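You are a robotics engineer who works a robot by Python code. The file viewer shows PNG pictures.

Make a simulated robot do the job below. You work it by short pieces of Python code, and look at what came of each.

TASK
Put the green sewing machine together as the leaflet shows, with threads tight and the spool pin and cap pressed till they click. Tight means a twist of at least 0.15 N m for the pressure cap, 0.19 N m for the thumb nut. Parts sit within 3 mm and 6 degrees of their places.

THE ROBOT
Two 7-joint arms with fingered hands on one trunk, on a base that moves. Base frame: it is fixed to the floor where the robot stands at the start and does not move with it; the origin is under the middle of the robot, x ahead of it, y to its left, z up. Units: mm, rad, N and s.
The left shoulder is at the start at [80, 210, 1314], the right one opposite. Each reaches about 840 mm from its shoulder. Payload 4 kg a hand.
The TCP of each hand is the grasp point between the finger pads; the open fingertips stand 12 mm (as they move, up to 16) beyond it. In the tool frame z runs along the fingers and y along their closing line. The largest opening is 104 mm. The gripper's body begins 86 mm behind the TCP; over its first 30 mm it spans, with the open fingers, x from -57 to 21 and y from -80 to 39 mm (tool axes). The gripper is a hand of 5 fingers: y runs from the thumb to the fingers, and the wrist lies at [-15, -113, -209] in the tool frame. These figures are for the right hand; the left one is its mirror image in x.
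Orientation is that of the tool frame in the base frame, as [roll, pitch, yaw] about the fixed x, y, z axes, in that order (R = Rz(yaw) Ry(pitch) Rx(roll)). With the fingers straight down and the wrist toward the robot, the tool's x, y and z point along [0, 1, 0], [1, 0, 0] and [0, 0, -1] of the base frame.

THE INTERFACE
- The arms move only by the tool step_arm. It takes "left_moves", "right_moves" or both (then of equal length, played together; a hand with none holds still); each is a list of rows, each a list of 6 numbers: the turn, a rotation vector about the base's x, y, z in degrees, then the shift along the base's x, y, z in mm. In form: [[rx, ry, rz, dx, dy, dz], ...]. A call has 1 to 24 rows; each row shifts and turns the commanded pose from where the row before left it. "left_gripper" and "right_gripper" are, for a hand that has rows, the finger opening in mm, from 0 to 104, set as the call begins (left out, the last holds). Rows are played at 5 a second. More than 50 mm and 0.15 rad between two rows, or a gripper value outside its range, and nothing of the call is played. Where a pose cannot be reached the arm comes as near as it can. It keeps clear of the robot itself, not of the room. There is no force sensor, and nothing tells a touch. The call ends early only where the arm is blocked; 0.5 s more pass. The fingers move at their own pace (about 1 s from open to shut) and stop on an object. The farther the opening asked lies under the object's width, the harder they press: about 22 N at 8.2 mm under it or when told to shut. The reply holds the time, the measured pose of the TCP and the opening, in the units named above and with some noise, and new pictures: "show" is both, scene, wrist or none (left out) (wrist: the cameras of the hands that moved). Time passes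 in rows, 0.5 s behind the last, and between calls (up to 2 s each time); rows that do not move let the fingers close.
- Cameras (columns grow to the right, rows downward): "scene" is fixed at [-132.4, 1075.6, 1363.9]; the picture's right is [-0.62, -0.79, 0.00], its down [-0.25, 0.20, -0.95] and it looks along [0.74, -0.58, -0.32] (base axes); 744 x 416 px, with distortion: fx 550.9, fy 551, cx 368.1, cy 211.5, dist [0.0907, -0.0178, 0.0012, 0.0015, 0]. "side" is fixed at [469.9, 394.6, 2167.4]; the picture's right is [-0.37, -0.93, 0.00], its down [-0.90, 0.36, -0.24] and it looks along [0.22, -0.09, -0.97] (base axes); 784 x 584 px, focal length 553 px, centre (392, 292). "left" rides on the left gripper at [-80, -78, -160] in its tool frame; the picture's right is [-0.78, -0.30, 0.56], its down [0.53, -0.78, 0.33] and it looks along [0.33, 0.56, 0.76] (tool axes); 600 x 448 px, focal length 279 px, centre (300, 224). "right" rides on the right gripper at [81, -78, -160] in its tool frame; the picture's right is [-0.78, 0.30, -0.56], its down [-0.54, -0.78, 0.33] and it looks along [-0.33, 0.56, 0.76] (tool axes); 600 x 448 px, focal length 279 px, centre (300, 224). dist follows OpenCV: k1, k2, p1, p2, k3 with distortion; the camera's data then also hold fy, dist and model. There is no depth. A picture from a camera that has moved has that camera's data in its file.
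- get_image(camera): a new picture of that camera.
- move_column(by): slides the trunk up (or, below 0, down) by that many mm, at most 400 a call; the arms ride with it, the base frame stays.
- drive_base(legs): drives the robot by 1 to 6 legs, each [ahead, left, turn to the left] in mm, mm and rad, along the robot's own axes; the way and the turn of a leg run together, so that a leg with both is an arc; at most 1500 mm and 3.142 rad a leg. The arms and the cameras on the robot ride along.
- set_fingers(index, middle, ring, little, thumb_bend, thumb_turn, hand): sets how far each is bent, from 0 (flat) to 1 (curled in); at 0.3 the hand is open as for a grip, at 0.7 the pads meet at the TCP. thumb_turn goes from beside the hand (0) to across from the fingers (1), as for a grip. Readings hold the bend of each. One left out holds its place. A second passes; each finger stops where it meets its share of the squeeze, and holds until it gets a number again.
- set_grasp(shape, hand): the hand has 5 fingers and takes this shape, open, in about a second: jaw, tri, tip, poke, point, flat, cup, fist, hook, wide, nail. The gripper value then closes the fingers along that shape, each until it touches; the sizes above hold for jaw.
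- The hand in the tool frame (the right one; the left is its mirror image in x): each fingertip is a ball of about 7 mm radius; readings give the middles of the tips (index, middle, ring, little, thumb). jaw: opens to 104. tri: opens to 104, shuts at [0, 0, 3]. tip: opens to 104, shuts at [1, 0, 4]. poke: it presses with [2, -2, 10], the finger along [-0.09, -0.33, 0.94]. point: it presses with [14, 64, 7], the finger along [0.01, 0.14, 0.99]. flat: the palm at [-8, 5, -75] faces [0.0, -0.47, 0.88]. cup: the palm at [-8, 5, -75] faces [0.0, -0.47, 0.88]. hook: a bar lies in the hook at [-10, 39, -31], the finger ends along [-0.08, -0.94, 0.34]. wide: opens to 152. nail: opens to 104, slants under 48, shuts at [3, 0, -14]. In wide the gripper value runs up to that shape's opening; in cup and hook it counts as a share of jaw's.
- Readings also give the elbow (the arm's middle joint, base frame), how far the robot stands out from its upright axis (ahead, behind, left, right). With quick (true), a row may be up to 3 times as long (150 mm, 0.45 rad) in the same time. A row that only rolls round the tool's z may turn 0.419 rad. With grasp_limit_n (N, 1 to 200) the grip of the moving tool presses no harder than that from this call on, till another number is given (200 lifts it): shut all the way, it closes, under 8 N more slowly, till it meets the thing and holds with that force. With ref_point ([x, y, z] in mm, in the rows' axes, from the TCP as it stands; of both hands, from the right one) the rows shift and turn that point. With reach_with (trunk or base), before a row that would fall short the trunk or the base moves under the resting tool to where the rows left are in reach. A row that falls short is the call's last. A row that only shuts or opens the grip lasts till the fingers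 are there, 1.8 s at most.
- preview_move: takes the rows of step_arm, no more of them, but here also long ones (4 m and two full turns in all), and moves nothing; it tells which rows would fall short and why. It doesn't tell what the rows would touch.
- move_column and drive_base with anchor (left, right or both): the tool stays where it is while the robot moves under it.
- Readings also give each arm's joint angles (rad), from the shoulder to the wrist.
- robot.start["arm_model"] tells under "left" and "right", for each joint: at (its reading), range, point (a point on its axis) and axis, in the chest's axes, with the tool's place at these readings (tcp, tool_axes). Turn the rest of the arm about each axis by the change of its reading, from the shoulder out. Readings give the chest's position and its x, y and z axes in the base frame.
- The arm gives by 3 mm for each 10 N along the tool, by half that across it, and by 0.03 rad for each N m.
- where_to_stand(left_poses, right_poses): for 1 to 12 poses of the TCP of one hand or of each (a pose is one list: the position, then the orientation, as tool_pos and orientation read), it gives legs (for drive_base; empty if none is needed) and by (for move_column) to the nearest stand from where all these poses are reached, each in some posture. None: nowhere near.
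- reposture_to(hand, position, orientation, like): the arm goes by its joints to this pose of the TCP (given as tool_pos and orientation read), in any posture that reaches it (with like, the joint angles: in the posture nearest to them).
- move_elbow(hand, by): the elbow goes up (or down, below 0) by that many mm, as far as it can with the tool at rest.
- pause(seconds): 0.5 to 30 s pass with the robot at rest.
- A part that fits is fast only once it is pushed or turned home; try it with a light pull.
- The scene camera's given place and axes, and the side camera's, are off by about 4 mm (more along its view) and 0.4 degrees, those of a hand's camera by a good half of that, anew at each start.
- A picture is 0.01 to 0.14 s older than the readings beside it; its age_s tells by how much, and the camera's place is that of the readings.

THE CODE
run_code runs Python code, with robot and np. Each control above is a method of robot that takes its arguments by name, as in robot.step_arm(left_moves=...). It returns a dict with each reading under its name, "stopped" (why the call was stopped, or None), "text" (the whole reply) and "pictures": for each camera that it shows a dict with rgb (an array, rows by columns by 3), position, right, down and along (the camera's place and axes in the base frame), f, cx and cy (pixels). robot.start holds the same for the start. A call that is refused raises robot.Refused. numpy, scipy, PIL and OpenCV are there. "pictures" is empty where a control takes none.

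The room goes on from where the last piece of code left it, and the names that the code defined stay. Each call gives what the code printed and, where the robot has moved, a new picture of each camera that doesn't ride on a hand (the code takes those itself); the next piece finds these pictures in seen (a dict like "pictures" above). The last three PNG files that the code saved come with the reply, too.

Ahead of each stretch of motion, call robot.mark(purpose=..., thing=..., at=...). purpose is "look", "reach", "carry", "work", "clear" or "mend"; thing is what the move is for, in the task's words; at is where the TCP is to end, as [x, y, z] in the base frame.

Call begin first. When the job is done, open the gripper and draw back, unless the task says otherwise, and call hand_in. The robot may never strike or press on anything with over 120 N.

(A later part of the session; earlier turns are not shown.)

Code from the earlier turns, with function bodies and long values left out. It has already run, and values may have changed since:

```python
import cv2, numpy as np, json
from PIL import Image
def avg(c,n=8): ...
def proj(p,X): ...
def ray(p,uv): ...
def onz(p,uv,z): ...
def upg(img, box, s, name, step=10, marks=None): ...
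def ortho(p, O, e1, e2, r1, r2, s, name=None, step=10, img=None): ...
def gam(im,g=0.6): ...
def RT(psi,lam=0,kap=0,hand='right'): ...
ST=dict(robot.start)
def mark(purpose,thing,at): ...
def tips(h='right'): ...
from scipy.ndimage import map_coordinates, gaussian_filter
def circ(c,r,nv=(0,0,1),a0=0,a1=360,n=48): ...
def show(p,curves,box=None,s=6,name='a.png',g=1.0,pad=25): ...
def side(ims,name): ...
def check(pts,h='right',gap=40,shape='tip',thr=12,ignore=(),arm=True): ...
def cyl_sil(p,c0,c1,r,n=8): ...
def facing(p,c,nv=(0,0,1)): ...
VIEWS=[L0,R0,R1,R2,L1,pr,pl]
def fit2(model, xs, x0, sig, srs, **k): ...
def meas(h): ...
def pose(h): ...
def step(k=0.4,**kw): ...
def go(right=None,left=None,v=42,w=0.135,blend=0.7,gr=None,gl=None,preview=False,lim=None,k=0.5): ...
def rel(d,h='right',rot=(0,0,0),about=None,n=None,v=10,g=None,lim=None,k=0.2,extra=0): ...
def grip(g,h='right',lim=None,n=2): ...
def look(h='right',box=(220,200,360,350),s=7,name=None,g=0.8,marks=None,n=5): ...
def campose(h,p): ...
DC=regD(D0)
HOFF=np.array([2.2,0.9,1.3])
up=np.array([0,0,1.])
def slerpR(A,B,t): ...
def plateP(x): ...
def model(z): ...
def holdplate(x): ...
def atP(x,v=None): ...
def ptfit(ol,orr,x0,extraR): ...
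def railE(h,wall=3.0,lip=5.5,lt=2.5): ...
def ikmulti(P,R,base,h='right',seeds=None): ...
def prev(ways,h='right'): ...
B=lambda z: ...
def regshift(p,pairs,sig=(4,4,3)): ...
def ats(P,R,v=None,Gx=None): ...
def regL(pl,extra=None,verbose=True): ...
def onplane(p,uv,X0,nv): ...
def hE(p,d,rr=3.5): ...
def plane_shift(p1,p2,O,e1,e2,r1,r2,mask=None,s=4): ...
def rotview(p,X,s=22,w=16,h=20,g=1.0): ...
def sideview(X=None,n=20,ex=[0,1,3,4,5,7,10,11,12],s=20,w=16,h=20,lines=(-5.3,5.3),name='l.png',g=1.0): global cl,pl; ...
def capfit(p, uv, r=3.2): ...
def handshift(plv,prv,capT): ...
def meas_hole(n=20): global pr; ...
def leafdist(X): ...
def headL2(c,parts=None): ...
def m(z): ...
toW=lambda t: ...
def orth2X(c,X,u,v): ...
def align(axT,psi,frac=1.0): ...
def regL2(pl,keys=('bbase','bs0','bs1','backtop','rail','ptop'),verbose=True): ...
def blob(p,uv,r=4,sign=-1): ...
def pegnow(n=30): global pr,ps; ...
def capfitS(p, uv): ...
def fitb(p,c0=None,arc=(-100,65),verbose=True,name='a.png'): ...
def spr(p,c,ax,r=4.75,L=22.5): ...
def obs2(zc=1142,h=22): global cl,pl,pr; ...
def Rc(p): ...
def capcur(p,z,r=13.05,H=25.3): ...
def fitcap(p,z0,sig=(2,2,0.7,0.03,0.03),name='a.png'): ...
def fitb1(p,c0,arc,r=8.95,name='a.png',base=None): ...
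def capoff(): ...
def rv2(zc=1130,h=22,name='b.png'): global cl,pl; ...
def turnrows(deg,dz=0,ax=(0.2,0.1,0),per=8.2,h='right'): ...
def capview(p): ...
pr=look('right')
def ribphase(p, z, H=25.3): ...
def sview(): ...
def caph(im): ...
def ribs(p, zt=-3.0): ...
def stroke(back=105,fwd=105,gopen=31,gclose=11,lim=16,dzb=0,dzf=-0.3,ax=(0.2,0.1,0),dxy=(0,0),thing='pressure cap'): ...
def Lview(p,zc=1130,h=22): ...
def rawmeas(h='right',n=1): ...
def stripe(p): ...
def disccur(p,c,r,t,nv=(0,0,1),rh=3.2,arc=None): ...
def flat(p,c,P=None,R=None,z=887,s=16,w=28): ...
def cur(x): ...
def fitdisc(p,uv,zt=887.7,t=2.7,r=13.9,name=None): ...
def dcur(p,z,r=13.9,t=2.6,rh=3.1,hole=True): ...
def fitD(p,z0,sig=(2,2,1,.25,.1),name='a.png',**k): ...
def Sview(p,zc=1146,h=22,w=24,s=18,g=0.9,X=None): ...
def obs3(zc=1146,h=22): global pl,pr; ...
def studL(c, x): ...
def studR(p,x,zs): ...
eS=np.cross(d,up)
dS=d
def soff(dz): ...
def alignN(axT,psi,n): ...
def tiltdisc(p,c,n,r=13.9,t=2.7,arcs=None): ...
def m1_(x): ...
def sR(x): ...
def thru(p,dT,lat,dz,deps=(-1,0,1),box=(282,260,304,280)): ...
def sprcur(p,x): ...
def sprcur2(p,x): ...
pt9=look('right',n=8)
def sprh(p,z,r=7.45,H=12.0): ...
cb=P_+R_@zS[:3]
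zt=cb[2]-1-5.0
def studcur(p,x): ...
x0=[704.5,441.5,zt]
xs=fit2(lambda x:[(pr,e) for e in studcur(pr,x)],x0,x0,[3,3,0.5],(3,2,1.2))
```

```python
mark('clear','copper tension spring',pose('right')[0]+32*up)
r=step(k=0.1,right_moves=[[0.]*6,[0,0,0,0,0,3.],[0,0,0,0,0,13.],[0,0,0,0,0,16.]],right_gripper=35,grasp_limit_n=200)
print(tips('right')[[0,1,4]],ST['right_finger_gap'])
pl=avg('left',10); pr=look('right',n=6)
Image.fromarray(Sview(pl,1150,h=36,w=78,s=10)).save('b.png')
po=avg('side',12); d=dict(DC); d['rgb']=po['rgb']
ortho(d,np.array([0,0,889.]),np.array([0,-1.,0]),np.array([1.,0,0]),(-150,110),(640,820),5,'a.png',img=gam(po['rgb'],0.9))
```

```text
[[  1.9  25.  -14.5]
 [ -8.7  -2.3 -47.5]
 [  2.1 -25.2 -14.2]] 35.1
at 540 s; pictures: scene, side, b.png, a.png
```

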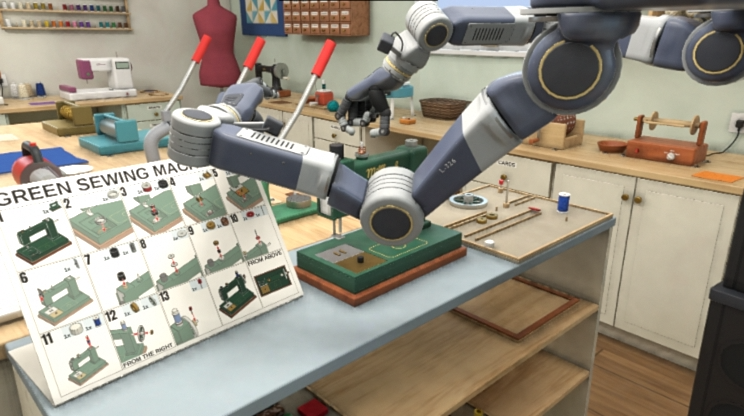

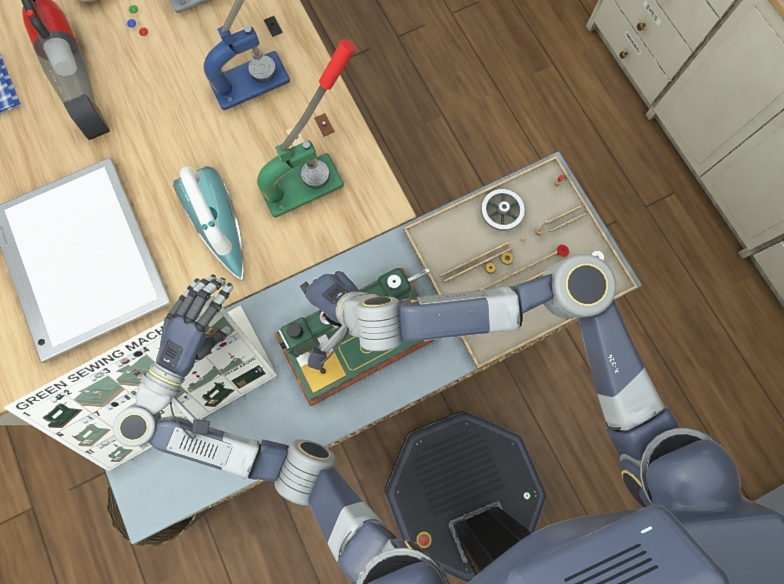

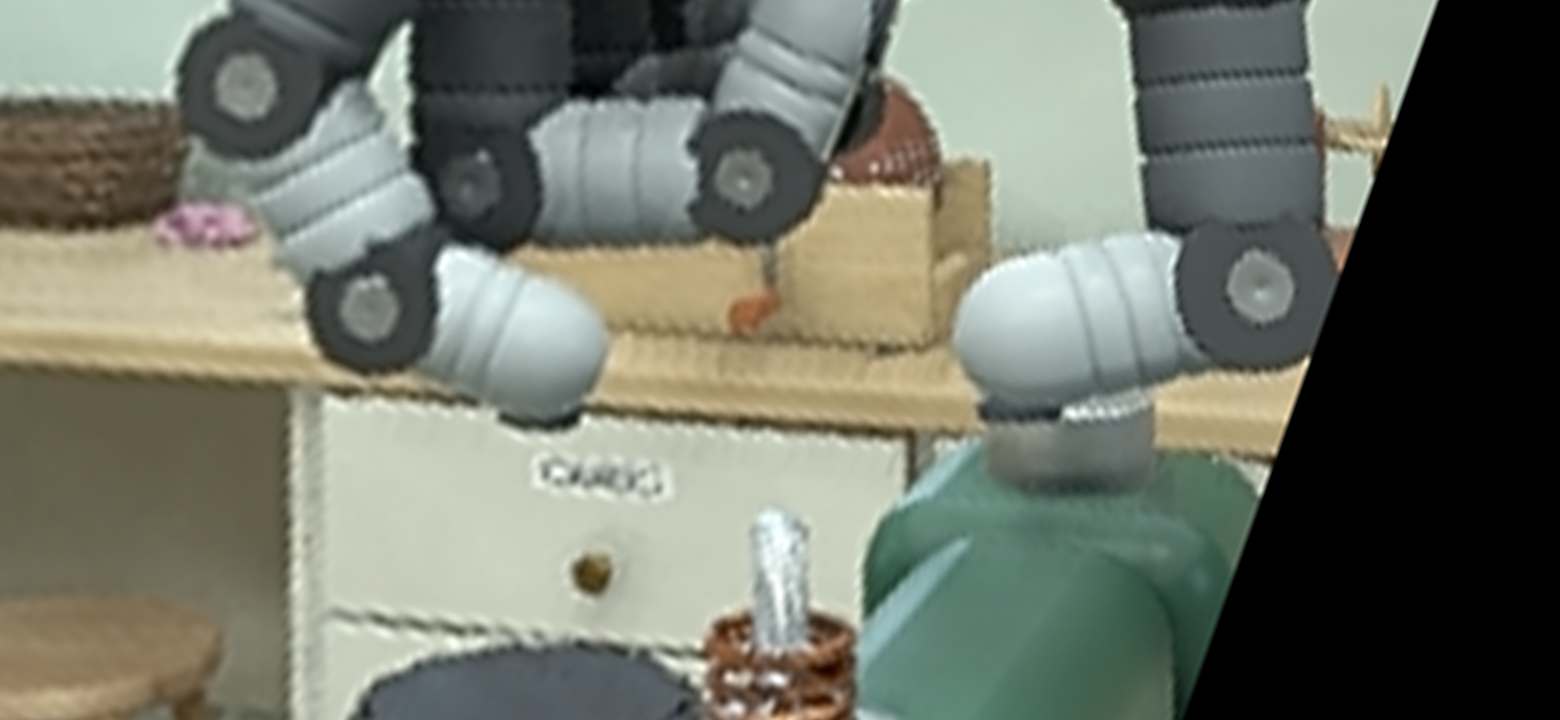

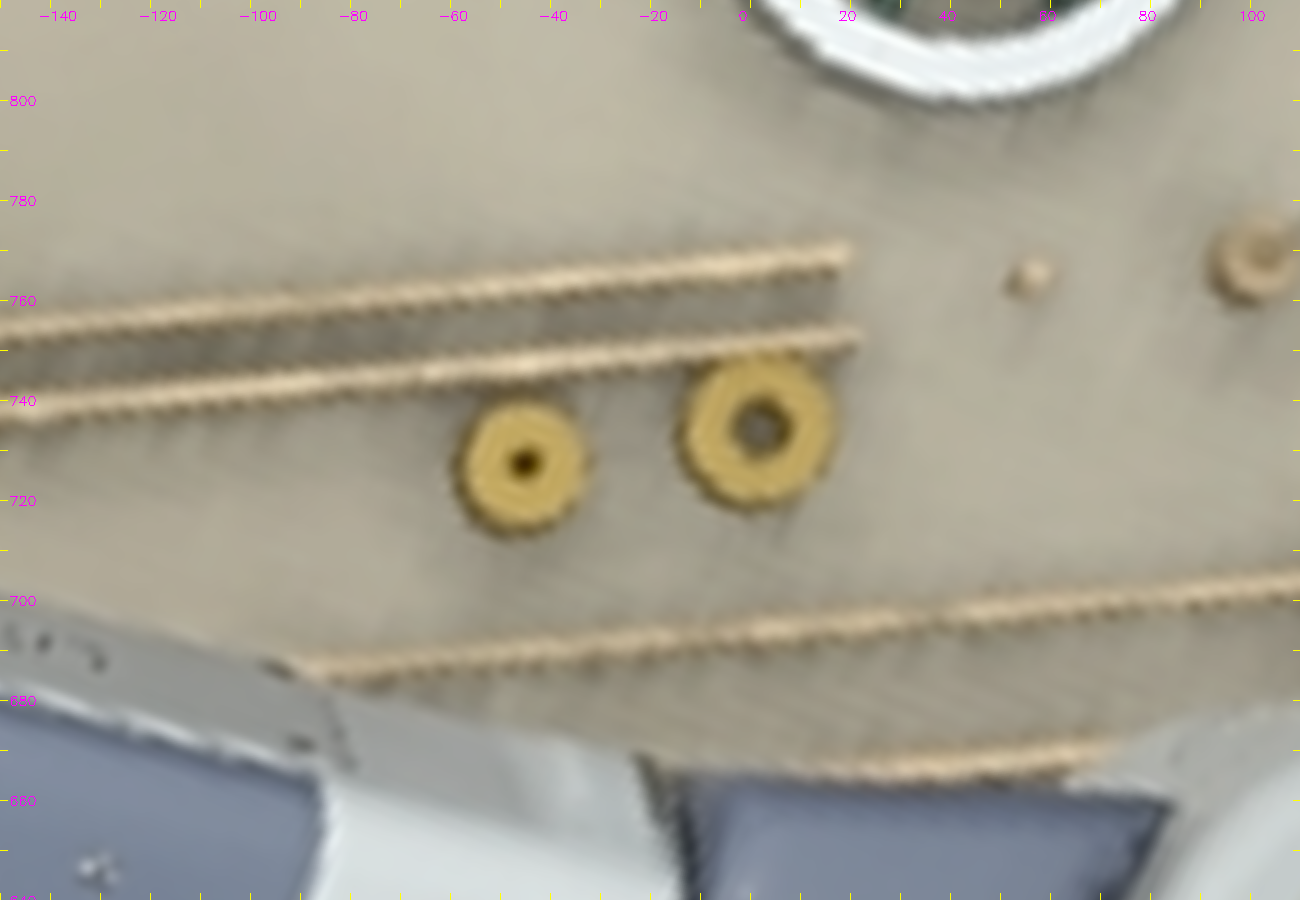

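```python
P0,R0=pose('right')
Rn=RT(67); GNs=np.array([4.6,0.2,-4.8]); NU=np.array([723.2,47.6,885]); Pn=NU-Rn@GNs
ways=[(P0+[0,-40,22],slerpR(R0,Rn,0.05),30),(np.array([712,215,1180.]),slerpR(R0,Rn,0.4),44),(np.array([722,85,1090.]),slerpR(R0,Rn,0.8),44),(Pn+[0,3,110],Rn,40),(Pn+30*up,Rn,24)]
pts=go(right=ways,preview=True); check(pts['right'],gap=35,shape='tip',thr=20)
prev(ways+[(Pn,Rn)])
```

```text
17 every row is in reach
right 
clear 17 ikerr 0.0 {'index/stud': (np.float64(11.5), 0), 'thumb/stud': (np.float64(18.6), 0), 'index/nut': (np.float64(8.8), 16), 'thumb/nut': (np.float64(6.6), 16), 'thumb/collar': (np.float64(12.3), 16), 'index/table': (np.float64(16.4), 16), 'thumb/table': (np.float64(15.9), 16)} [ 0.84  1.08 -1.56  1.08  1.71 -1.   -1.11]
every row is in reach
right
at 540 s; pictures: scene, side
```

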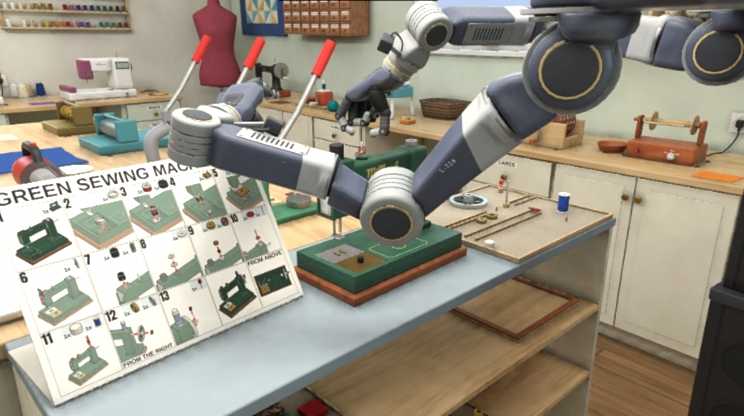

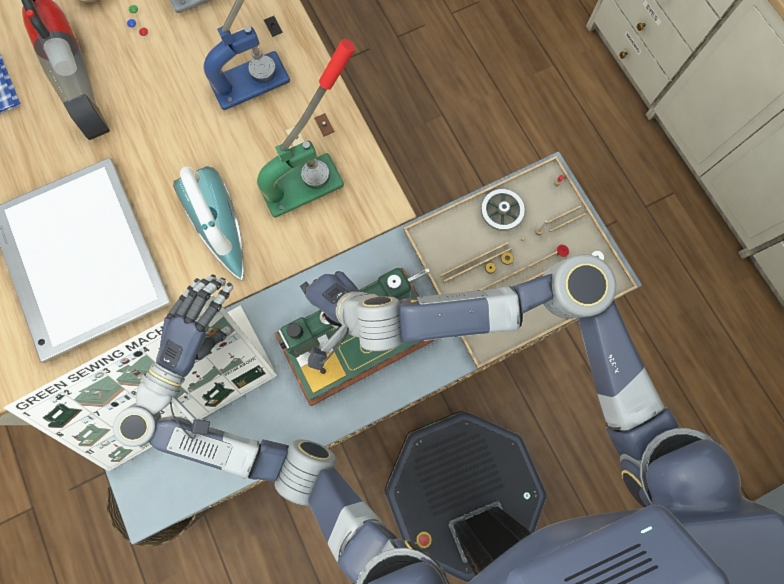

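```python
mark('reach','thumb nut',Pn)
go(right=ways,gr=32,k=0.3)
pn1=look('right',n=10)
upg(gam(pn1['rgb'],0.8),(220,200,370,380),5,'a.png')
print(tips('right')[[0,4]])
```

```text
right n 17 at [727.9  44.1 910.8] err [ 0.6 -1.6  0.6] [ 0.12  0.2  -0.21] gap 32.5 q [ 0.85  1.08 -1.55  1.1   1.7  -1.   -1.1 ] elb [ 415. -169. 1172.]
[[  2.3  24.  -13.3]
 [  2.  -22.8 -15.4]]
at 545 s; pictures: scene, side, a.png
```

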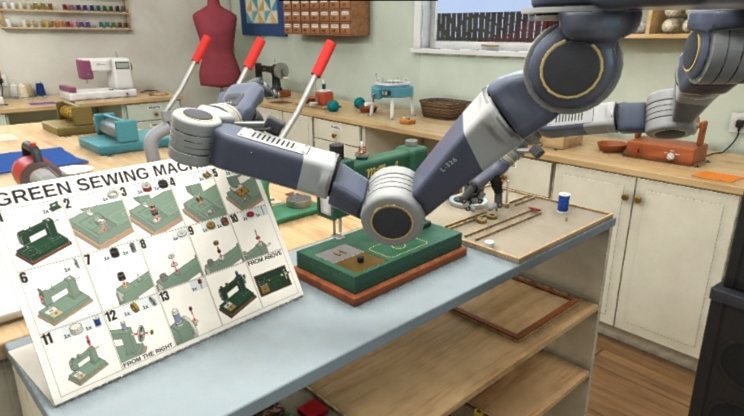

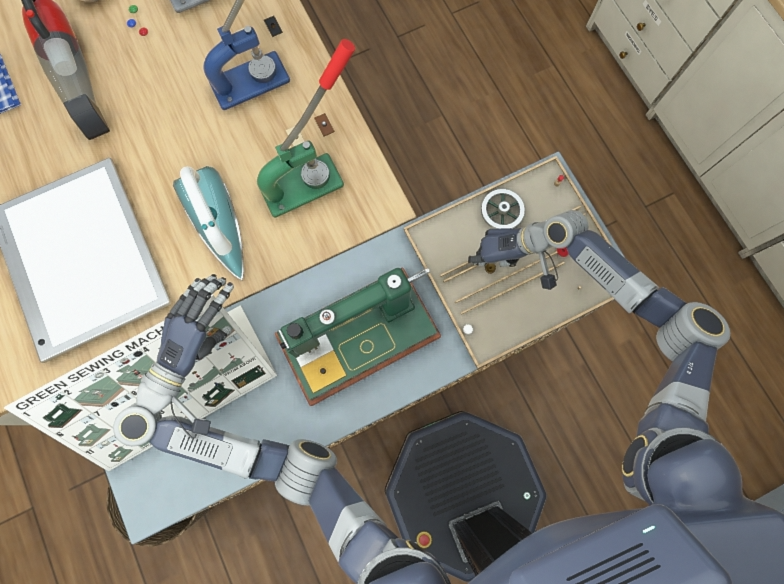

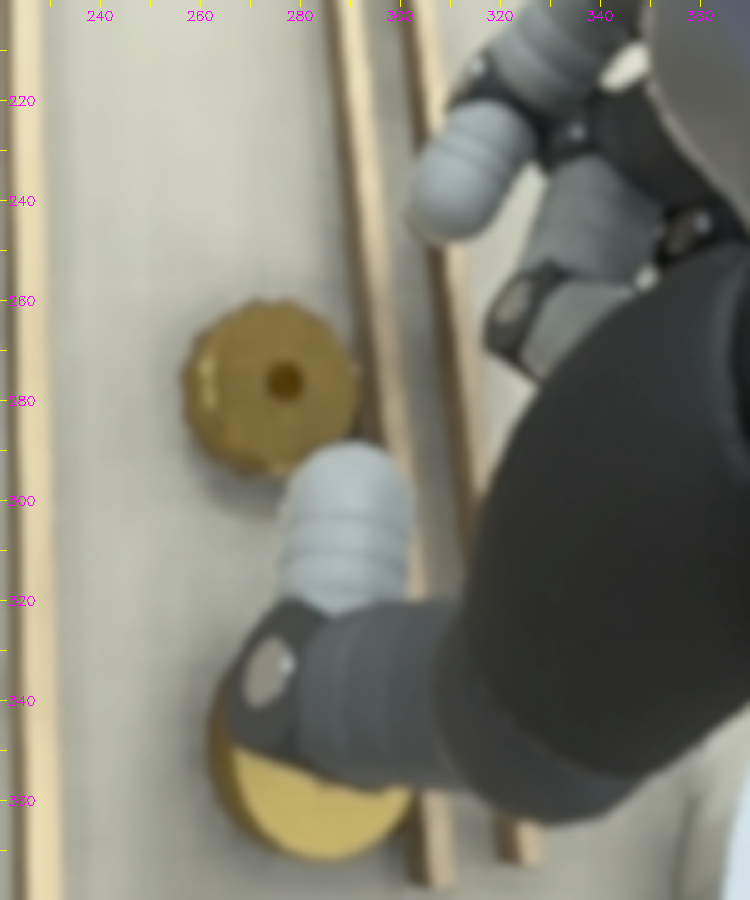

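```python
def nutcur(p,x,rh=2.9):
    c=np.array(x[:3]); f=facing(p,c); r=x[3]
    return [circ(c,r,(0,0,1),f+120,f+265,20),circ(np.r_[c[:2],885],r,(0,0,1),f-85,f+50,20),circ(c,x[4],n=14)]
c0=onz(pn1,(277,276.3),894.3); x0=[*c0,12,3]
xn=fit2(lambda x:[(pn1,e) for e in nutcur(pn1,x)],x0,x0,[2,2,2,1,0.6],(2,1.5,1.2)); print(xn,fit2.info)
def colcur(p,x):
    c=np.array(x[:3]); f=facing(p,c); r=x[3]
    return [circ(c,r,(0,0,1),f-25,f+100,20),circ(np.r_[c[:2],885],r,(0,0,1),f-60,f-20,8)]
x0=[730.8,0,893,14.3]
xc=fit2(lambda x:[(pn1,e) for e in colcur(pn1,x)],x0,x0,[3,3,1,0.5],(3,2,1.2)); print(xc,fit2.info)
rb=[onz(pn1,uv,885) for uv in ((284.8,200),(290.3,260),(303.2,370))]; rt=[onz(pn1,uv,889) for uv in ((288,200),(293.5,260),(306.7,370))]; rt2=[onz(pn1,uv,889) for uv in ((292,200),(297.7,260),(311.2,370))]
print(np.round(rb,1),np.round(rt,1),np.round(rt2,1))
rf=[onz(pn1,uv,889) for uv in ((228.5,210),(232,370))]; print(np.round(rf,1))
show(pn1,nutcur(pn1,xn)+colcur(pn1,xc),box=(240,240,330,380),s=8,name='a.png',g=0.8)
```

```text
[721.883  46.989 894.601  12.163   2.815] (51, 0.22)
[729.79   -0.125 892.951  14.637] (25, 0.16)
[[735.  116.9 885. ]
 [739.6  63.7 885. ]
 [748.8 -15.9 885. ]] [[735.8 115.3 889. ]
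 [740.   62.8 889. ]
 [749.1 -15.7 889. ]] [[739.9 116.4 889. ]
 [744.1  63.3 889. ]
 [753.  -16.  889. ]]
[[684.3  93.6 889. ]
 [693.9 -11.5 889. ]]
at 545 s; pictures: a.png
```

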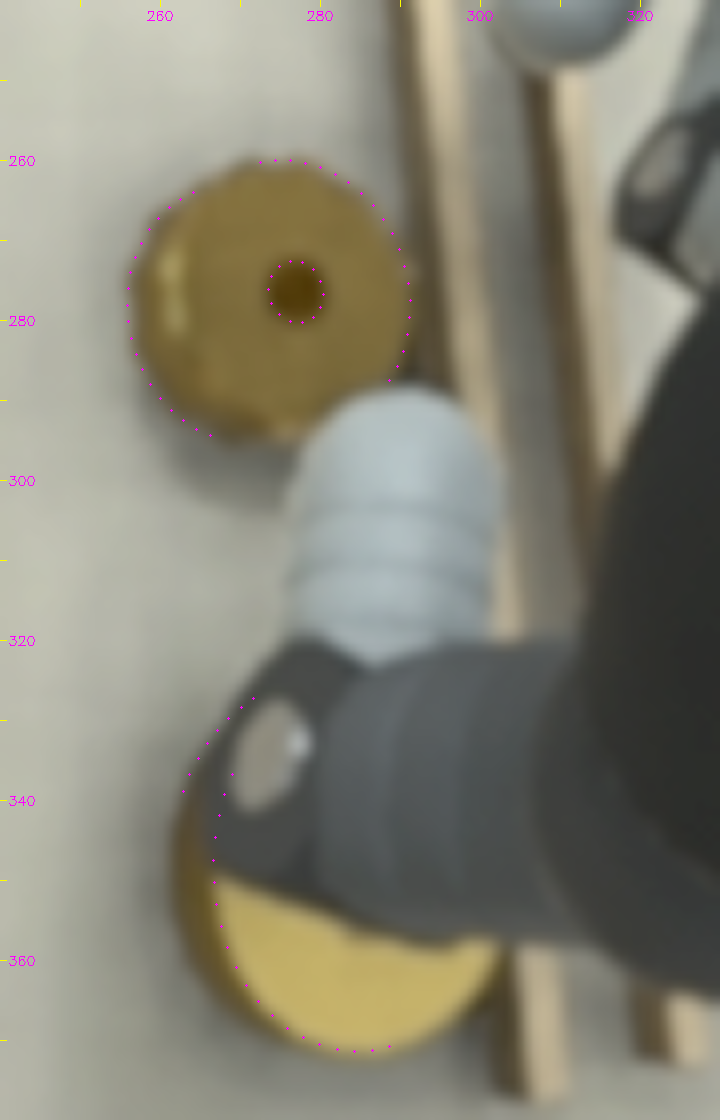

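```python
P_,R_=pn1['tool']
def tz(p,uv,z):
    P_,R_=p['tool']; o=R_.T@(p['position']-P_); d=R_.T@ray(p,uv); return (o+d*(z-o[2])/d[2]).round(1)
print('thumb knuckle face',tz(pn1,(273.7,334.3),-17.5),'ball',tz(pn1,(290,300),-14),'phal',tz(pn1,(288,320),-16))
print('index knuckle face',tz(pn1,(315.5,213),-16),'ball',tz(pn1,(310.5,239),-13),'phal',tz(pn1,(318,226),-15))
for psi in (62,65,67,70,73):
    R=RT(psi); c=R.T@(np.r_[xc[:2]-xn[:2],0]); al=np.radians(96.6-psi)
    print(psi,c.round(1),'rail lat at s=22,26,30,34',[round(19.6-s*np.sin(al),1) for s in (22,26,30,34)])
```

```text
thumb knuckle face [  9.5 -45.1 -17.5] ball [  5.  -22.5 -14. ] phal [  3.1 -34.2 -16. ]
index knuckle face [  9.3  42.6 -16. ] ball [  4.8  23.4 -13. ] phal [  3.5  35.  -15. ]
62 [-29.1 -37.9   0. ] rail lat at s=22,26,30,34 [np.float64(7.1), np.float64(4.8), np.float64(2.6), np.float64(0.3)]
65 [-27.1 -39.4   0. ] rail lat at s=22,26,30,34 [np.float64(8.1), np.float64(6.0), np.float64(3.9), np.float64(1.8)]
67 [-25.7 -40.3   0. ] rail lat at s=22,26,30,34 [np.float64(8.7), np.float64(6.8), np.float64(4.8), np.float64(2.8)]
70 [-23.5 -41.6   0. ] rail lat at s=22,26,30,34 [np.float64(9.7), np.float64(8.0), np.float64(6.2), np.float64(4.4)]
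73 [-21.3 -42.7   0. ] rail lat at s=22,26,30,34 [np.float64(10.8), np.float64(9.2), np.float64(7.6), np.float64(6.0)]
at 545 s; pictures: none, as the robot has not moved
```

```python
Rn=RT(65.5); GNs=np.array([4.7,1.2,-4.8]); NU=np.r_[xn[:2],885]; tg=NU-Rn@GNs
go(right=[(tg+14*up,Rn,10),(tg+1.0*up,Rn,6)],k=0.1)
print(tips('right')[[0,4]],step.dev)
pn2=look('right',n=8)
def nuttop(p,x,a0=0,a1=360):
    c=np.array(x[:3]); f=facing(p,c)
    return [circ(c,12.15,(0,0,1),f+150,f+215,10),circ(c-9.5*up,12.15,(0,0,1),f-80,f+0,12),circ(c,2.8,n=14)]
x=fit2(lambda x:[(pn2,e) for e in nuttop(pn2,x)],xn[:3],xn[:3],[2,2,0.5],(2.5,1.5,1.2)); print(x,fit2.info)
P_,R_=pn2['tool']; T=P_+(tips('right')[[0,4]]+HOFF)@R_.T; print(R_.T@(x[:3]-P_))
upg(gam(pn2['rgb'],0.7),(255,210,345,350),7,'a.png',marks=proj(pn2,np.vstack([T]+[c[0] for c in nuttop(pn2,x)])))
```

```text
right n 6 at [724.8  44.4 882.9] err [-0.8  0.5  1.7] [-0.02 -0.23  0.05] gap 32.4 q [ 0.85  1.02 -1.56  1.06  1.67 -0.96 -1.13] elb [ 412. -166. 1158.]
[[  1.9  23.3 -13.5]
 [  2.  -22.8 -15.4]] [-0.825  0.494  1.718]
[722.332  45.354 894.359] (36, 0.18)
[  3.512  -0.11  -12.988]
at 546 s; pictures: scene, side, a.png
```

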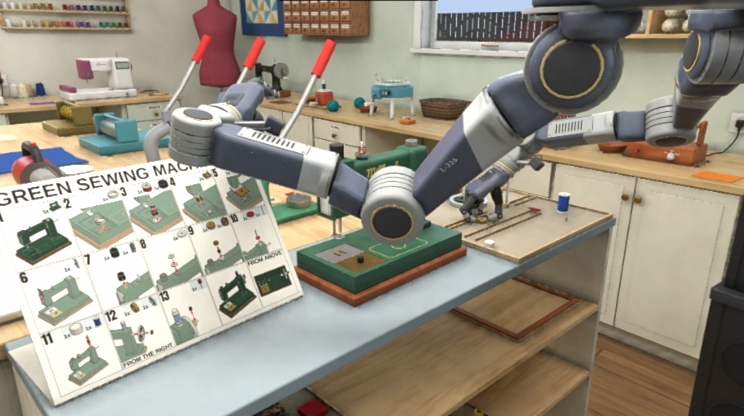

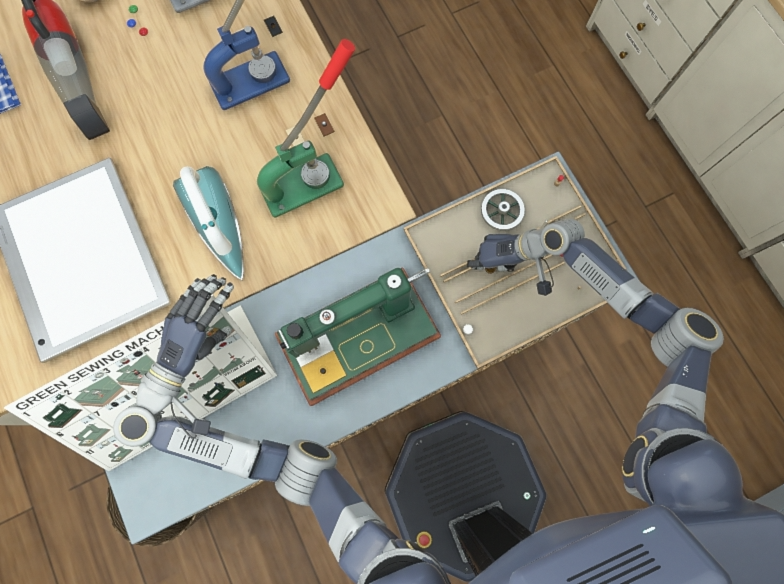

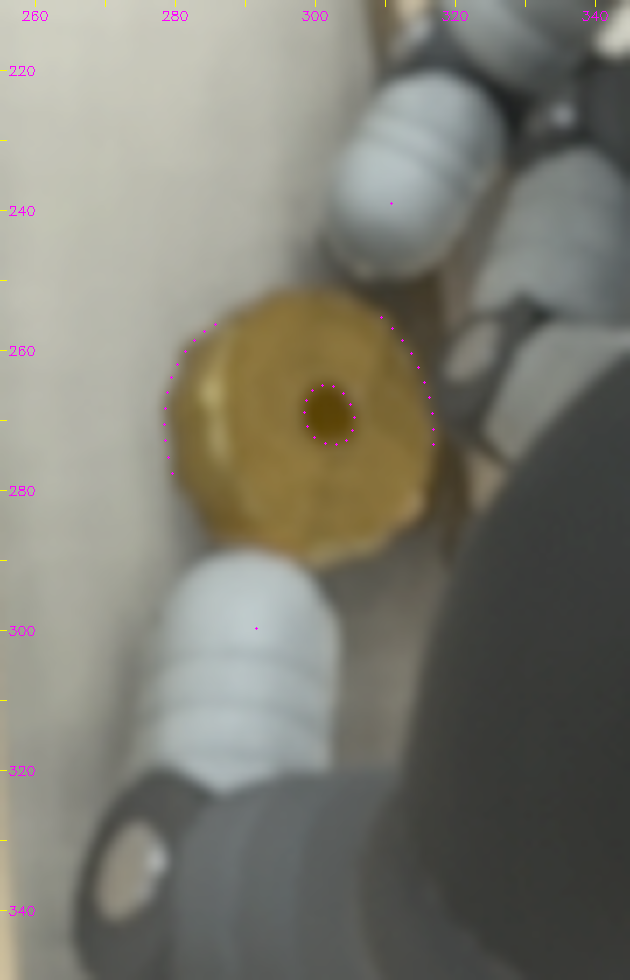

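```python
rel(-1.2*Rn[:,0]-0.5*Rn[:,1]-3.0*up,n=2,k=0)
print(tips('right')[[0,4]])
pn3=look('right',n=8)
x=fit2(lambda x:[(pn3,e) for e in nuttop(pn3,x)],xn[:3],xn[:3],[2,2,0.5],(2.5,1.5,1.2)); print(x,fit2.info)
P_,R_=pn3['tool']; T=P_+(tips('right')[[0,4]]+HOFF)@R_.T; print(R_.T@(x[:3]-P_))
side([upg(gam(p['rgb'],0.7),(255,210,345,350),7,None) for p in (pn2,pn3)],'a.png')
print(blob(pn2,(302,269),5),blob(pn3,(302,269),5),np.mean([meas('right')[0] for i in range(6)],0))
```

```text
est [726.5  43.  878.4] dev [-0.8  2.9  5.3] [ 0.38 -0.44  0.23] gap 31.9
[[  2.7  21.3 -13.7]
 [  2.  -22.8 -15.4]]
[722.997  48.034 894.747] (13, 0.25)
[  5.217   3.105 -16.376]
[301.88  269.133] [301.836 269.886] [725.65   45.931 883.623]
at 547 s; pictures: scene, side, a.png
```

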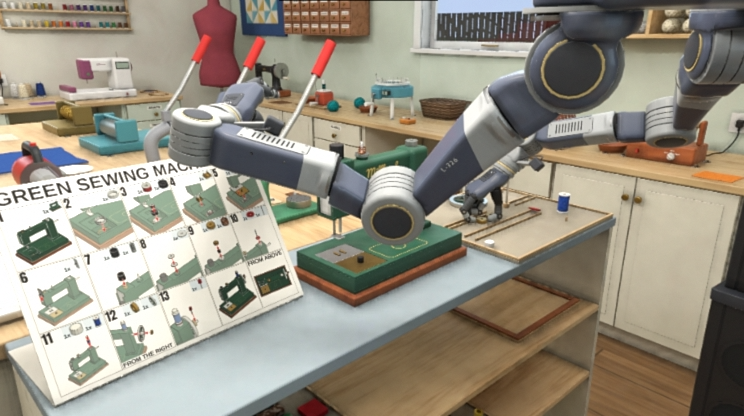

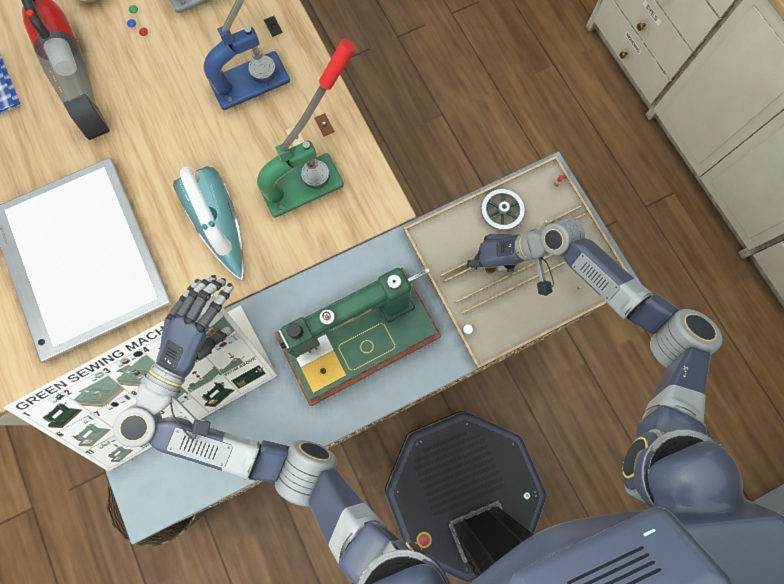

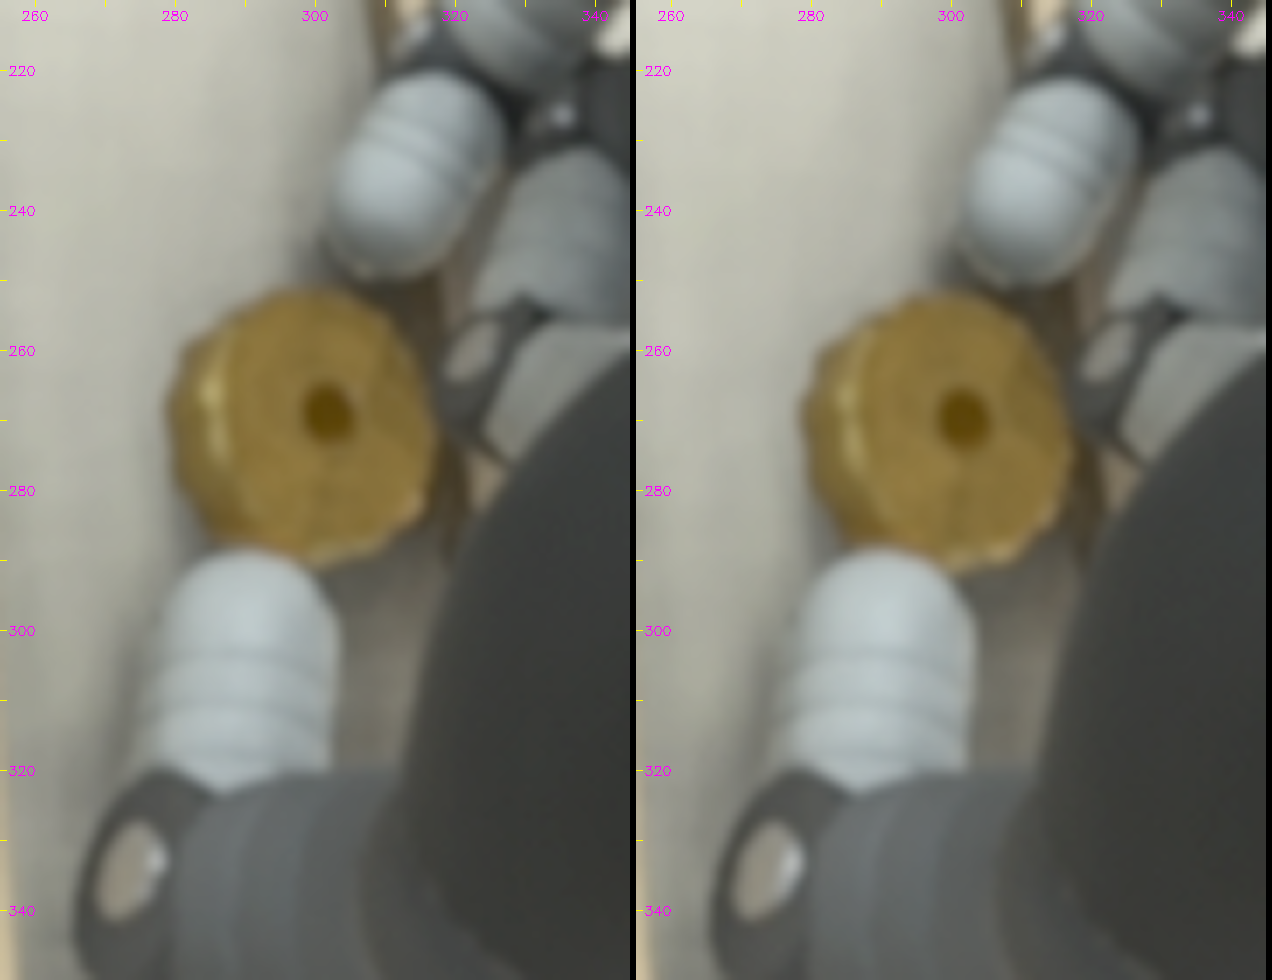

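```python
def railprof(p,O,e,n,L,rng,z=889):
    t=np.linspace(L[0],L[1],40); s=np.arange(rng[0],rng[1],0.1)
    X=np.r_[O,z]+t[:,None,None]*e+s[None,:,None]*n
    uv=proj(p,X.reshape(-1,3))-0.5; im=p['f32'] if 'f32' in p else p['rgb'].astype(float)
    g=np.stack([map_coordinates(im[...,k],[uv[:,1],uv[:,0]],order=1,cval=np.nan) for k in range(3)],-1).reshape(len(t),len(s),3)
    return s,np.nanmean(g,0)
ims=[]
for p in (pt9,pn1,pn3):
    ims.append(ortho(p,np.array([0,0,889.]),np.array([0,-1.,0]),np.array([1.,0,0]),(-200,260),(500,800),1.25,None,step=20,img=gam(p['rgb'],0.8)))
side(ims,'a.png')
print([p['tool'][0].round(1) for p in (pt9,pn1,pn3)],[p['raw']['position'].round(1) for p in (pt9,pn1,pn3)])
```

```text
[array([ 579.5, -103.3,  880.3]), array([727.5,  45.2, 910.4]), array([726.5,  43. , 878.4])] [array([ 486. , -163.2, 1039. ]), array([ 623.9,    3.7, 1070.6]), array([ 619.8,    7.1, 1041.4])]
at 547 s; pictures: a.png
```

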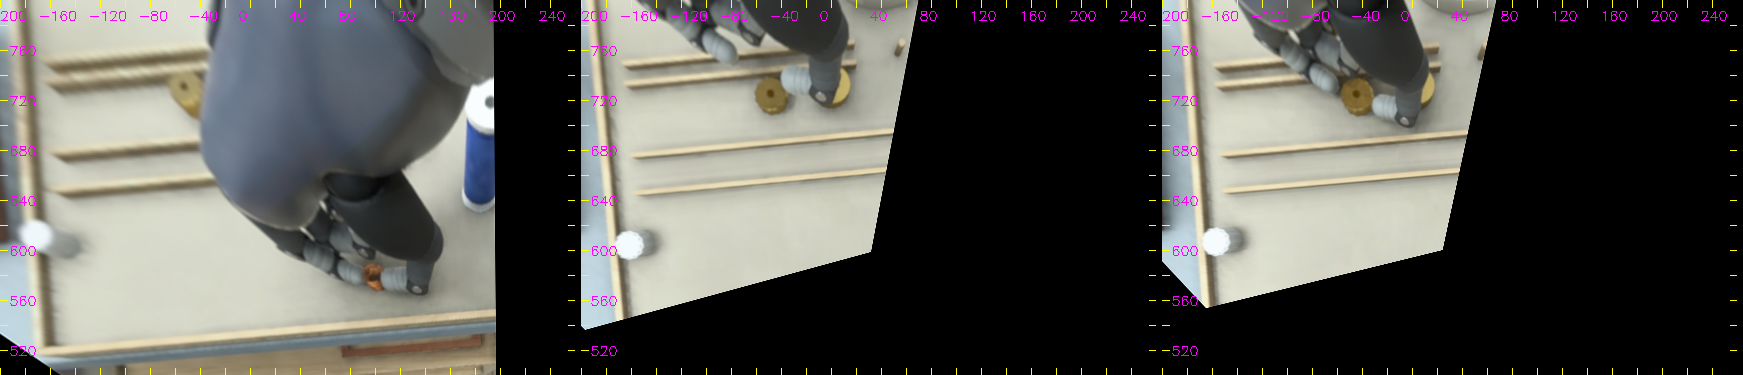

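```python
d=0.5*Rn[:,0]
r=step(k=0,right_moves=[[0,0,0.8,d[0],d[1],4.5],[0,0,0.7,0,0,0],[0,0,0,0,0,-1.5],[0,0,0,0,0,-1.5]],right_gripper=27)
print(step.dev,step.rdev,tips('right')[[0,4]],r['right_finger_gap'],np.mean([meas('right')[0] for i in range(6)],0),pose('right')[0])
pn4=look('right',n=8)
side([upg(gam(p['rgb'],0.7),(255,210,345,350),7,None) for p in (pn3,pn4)],'a.png')
print(blob(pn4,(302,269),5))
```

```text
[0.145 0.942 3.222] [ 0.252 -0.14  -0.223] [[  2.9  20.  -14.6]
 [  2.5 -19.5 -15.9]] 26.5 [726.154  44.194 883.094] [726.009  43.252 879.872]
[301.685 267.744]
at 548 s; pictures: scene, side, a.png
```

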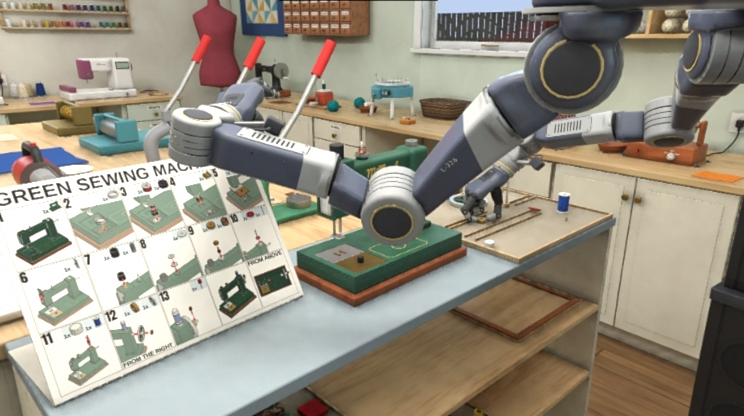

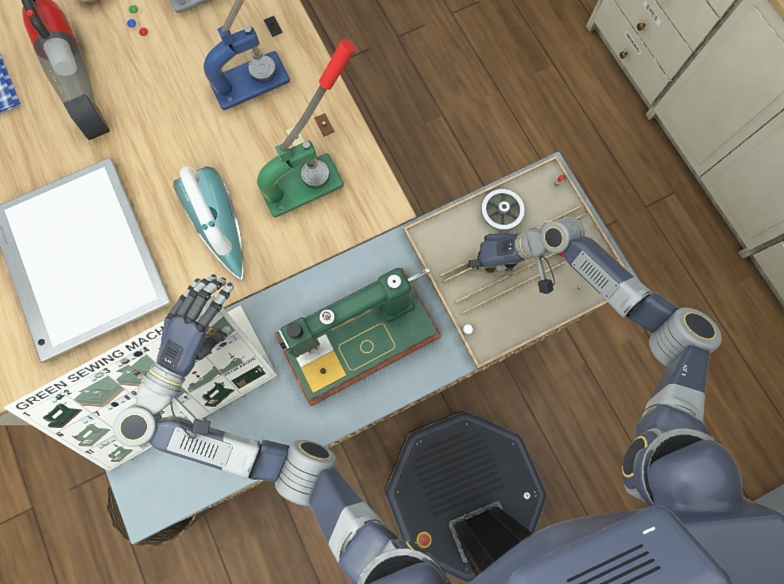

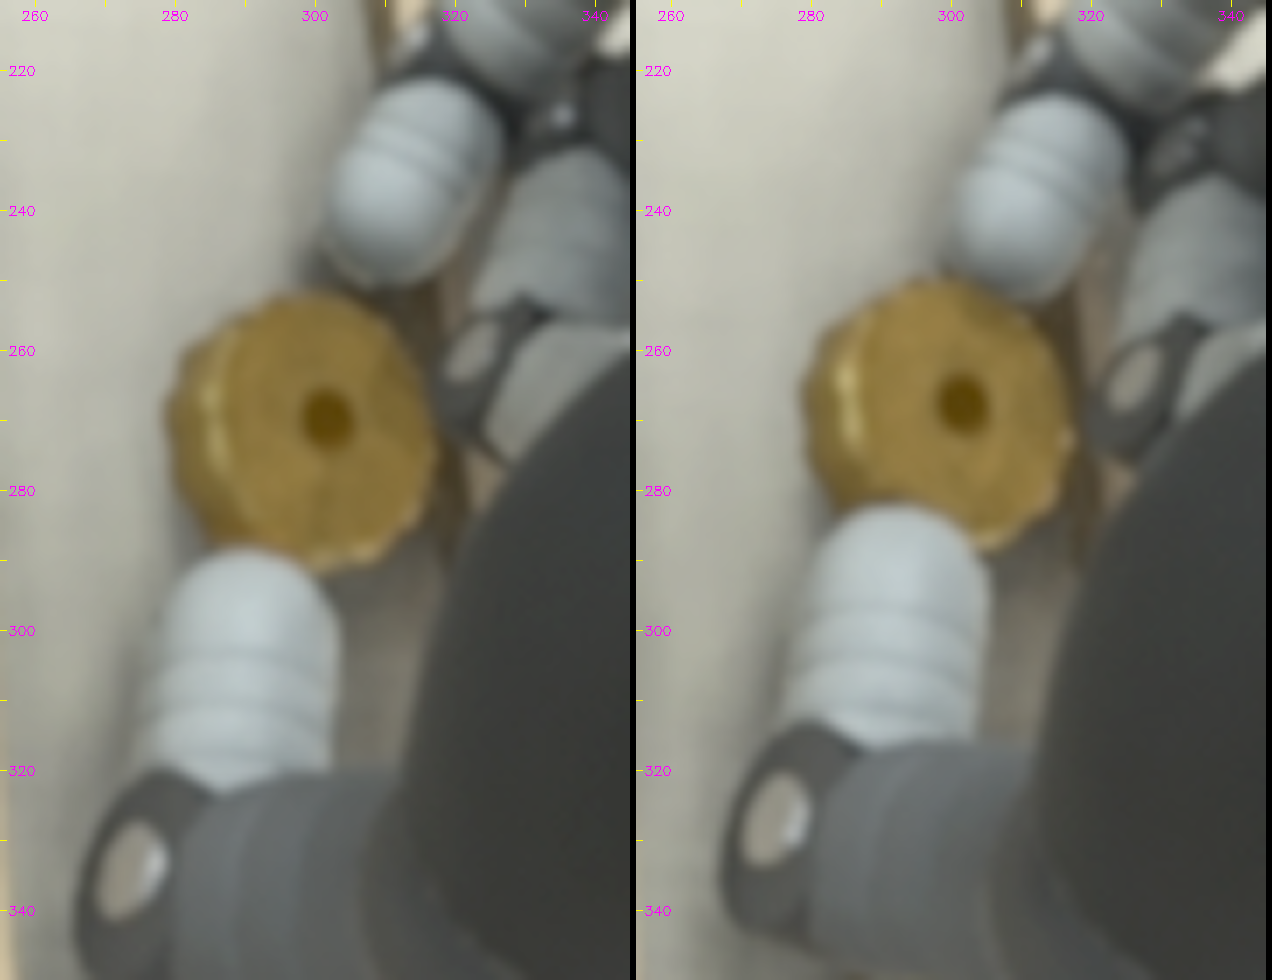

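```python
for i,p in enumerate(VIEWS):
    if p.get('hand')=='right' and p['tool'][0][2]<886:
        q=dict(p); q.update(p['raw']); a=campose('right',q)
        print(i,p['tool'][0].round(1),'meas',a[0].round(1),'psi',round(np.degrees(np.arctan2(a[1][1,1],a[1][0,1]))),p['tips'][[0,4]].tolist())
```

```text
61 [597.9  52.5 881.5] meas [598.2  52.1 885.5] psi 17 [[0.0, 31.4, -10.5], [-0.1, -32.7, -11.3]]
62 [597.9  52.5 883. ] meas [598.1  52.2 885.6] psi 17 [[0.0, 31.4, -10.5], [-0.1, -32.7, -11.3]]
69 [598.4  64.9 883.7] meas [600.   66.5 885.2] psi 20 [[0.6, 31.6, -12.8], [-0.3, -32.7, -12.7]]
271 [574.4 -70.8 880. ] meas [575.3 -71.7 880.4] psi 35 [[4.5, 0.3, -14.6], [4.1, -12.9, -17.5]]
272 [584.8 -61.5 881. ] meas [587.  -62.  881.5] psi 35 [[4.5, 1.3, -14.5], [3.5, -10.9, -17.5]]
277 [596.4 -15.4 876.8] meas [597.7 -13.1 879.1] psi 63 [[2.6, 17.2, -13.9], [1.7, -21.4, -14.6]]
286 [ 751.2 -146.7  885.4] meas [ 751.5 -146.9  884.8] psi -55 [[2.2, 23.9, -14.2], [1.7, -25.8, -15.4]]
287 [ 751.2 -146.3  880.4] meas [ 751.6 -146.4  883. ] psi -55 [[4.1, 18.8, -14.9], [1.8, -18.4, -16.2]]
301 [ 578.3 -103.   882.1] meas [ 578.2 -104.3  881.4] psi 78 [[1.4, 19.9, -13.6], [2.0, -20.7, -15.6]]
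302 [ 579.5 -103.3  880.3] meas [ 581.  -102.5  879.3] psi 78 [[3.4, 13.0, -13.2], [1.8, -13.4, -16.0]]
310 [725.6  44.  881.4] meas [724.5  45.  881.7] psi 65 [[1.9, 23.3, -13.5], [2.0, -22.8, -15.4]]
311 [726.5  43.  878.4] meas [726.7  46.5 882.5] psi 66 [[2.7, 21.3, -13.7], [2.0, -22.8, -15.4]]
312 [726.   43.3 879.9] meas [727.7  44.  883. ] psi 67 [[2.9, 20.0, -14.6], [2.5, -19.5, -15.9]]
at 548 s; pictures: none, as the robot has not moved
```

```python
print(tz(pn4,(301.7,267.7),-14.3))
r=grip(12,lim=6,n=4)
print(tips('right')[[0,4]])
pn5=look('right',n=8)
side([upg(gam(p['rgb'],0.7),(265,225,335,320),9,None) for p in (pn4,pn5)],'a.png')
print(tz(pn5,blob(pn5,(302,268),5),-14.3))
```

```text
[  4.7   0.  -14.3]
gap 23.4 tips [2.8, 19.1, -14.8] [1.9, -17.4, -16.5] dev [0.4 1.7 4.3]
[[  2.8  19.1 -14.8]
 [  1.9 -17.4 -16.5]]
[  4.5   0.3 -14.3]
at 550 s; pictures: scene, side, a.png
```

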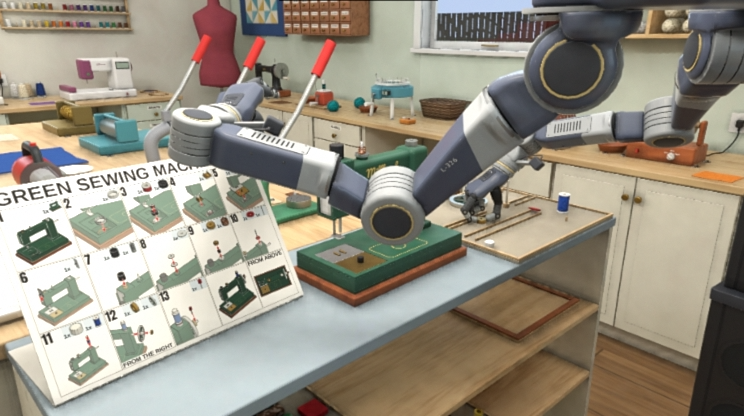

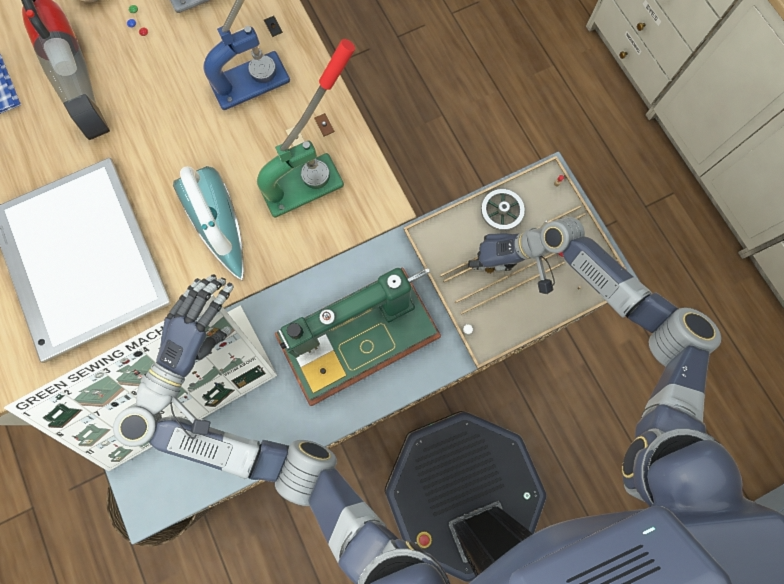

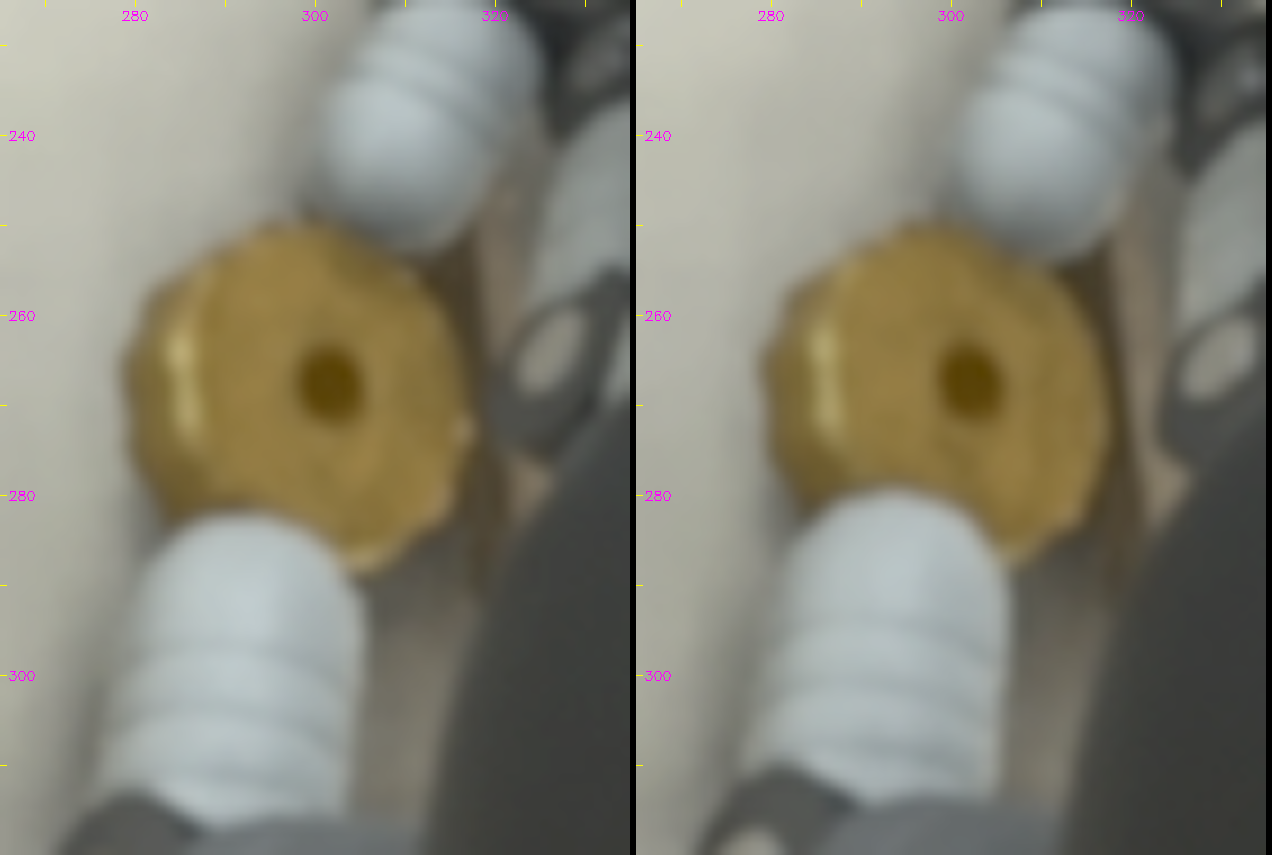

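```python
mark('carry','thumb nut',[703,438,1145])
rel([0,0,17],n=3,k=0.1)
print(tips('right')[[0,4]])
pn6=look('right',n=8)
side([upg(gam(p['rgb'],0.7),(265,225,335,320),9,None) for p in (pn5,pn6)],'a.png')
print(tz(pn6,blob(pn6,(302,268),5),-14.3))
```

```text
est [726.   43.2 896.9] dev [-0.2 -0.5  0.6] [-0.05  0.12  0.18] gap 22.0
[[  2.   17.9 -13.6]
 [  1.9 -19.2 -14.2]]
[  5.   -0.3 -14.3]
at 551 s; pictures: scene, side, a.png
```

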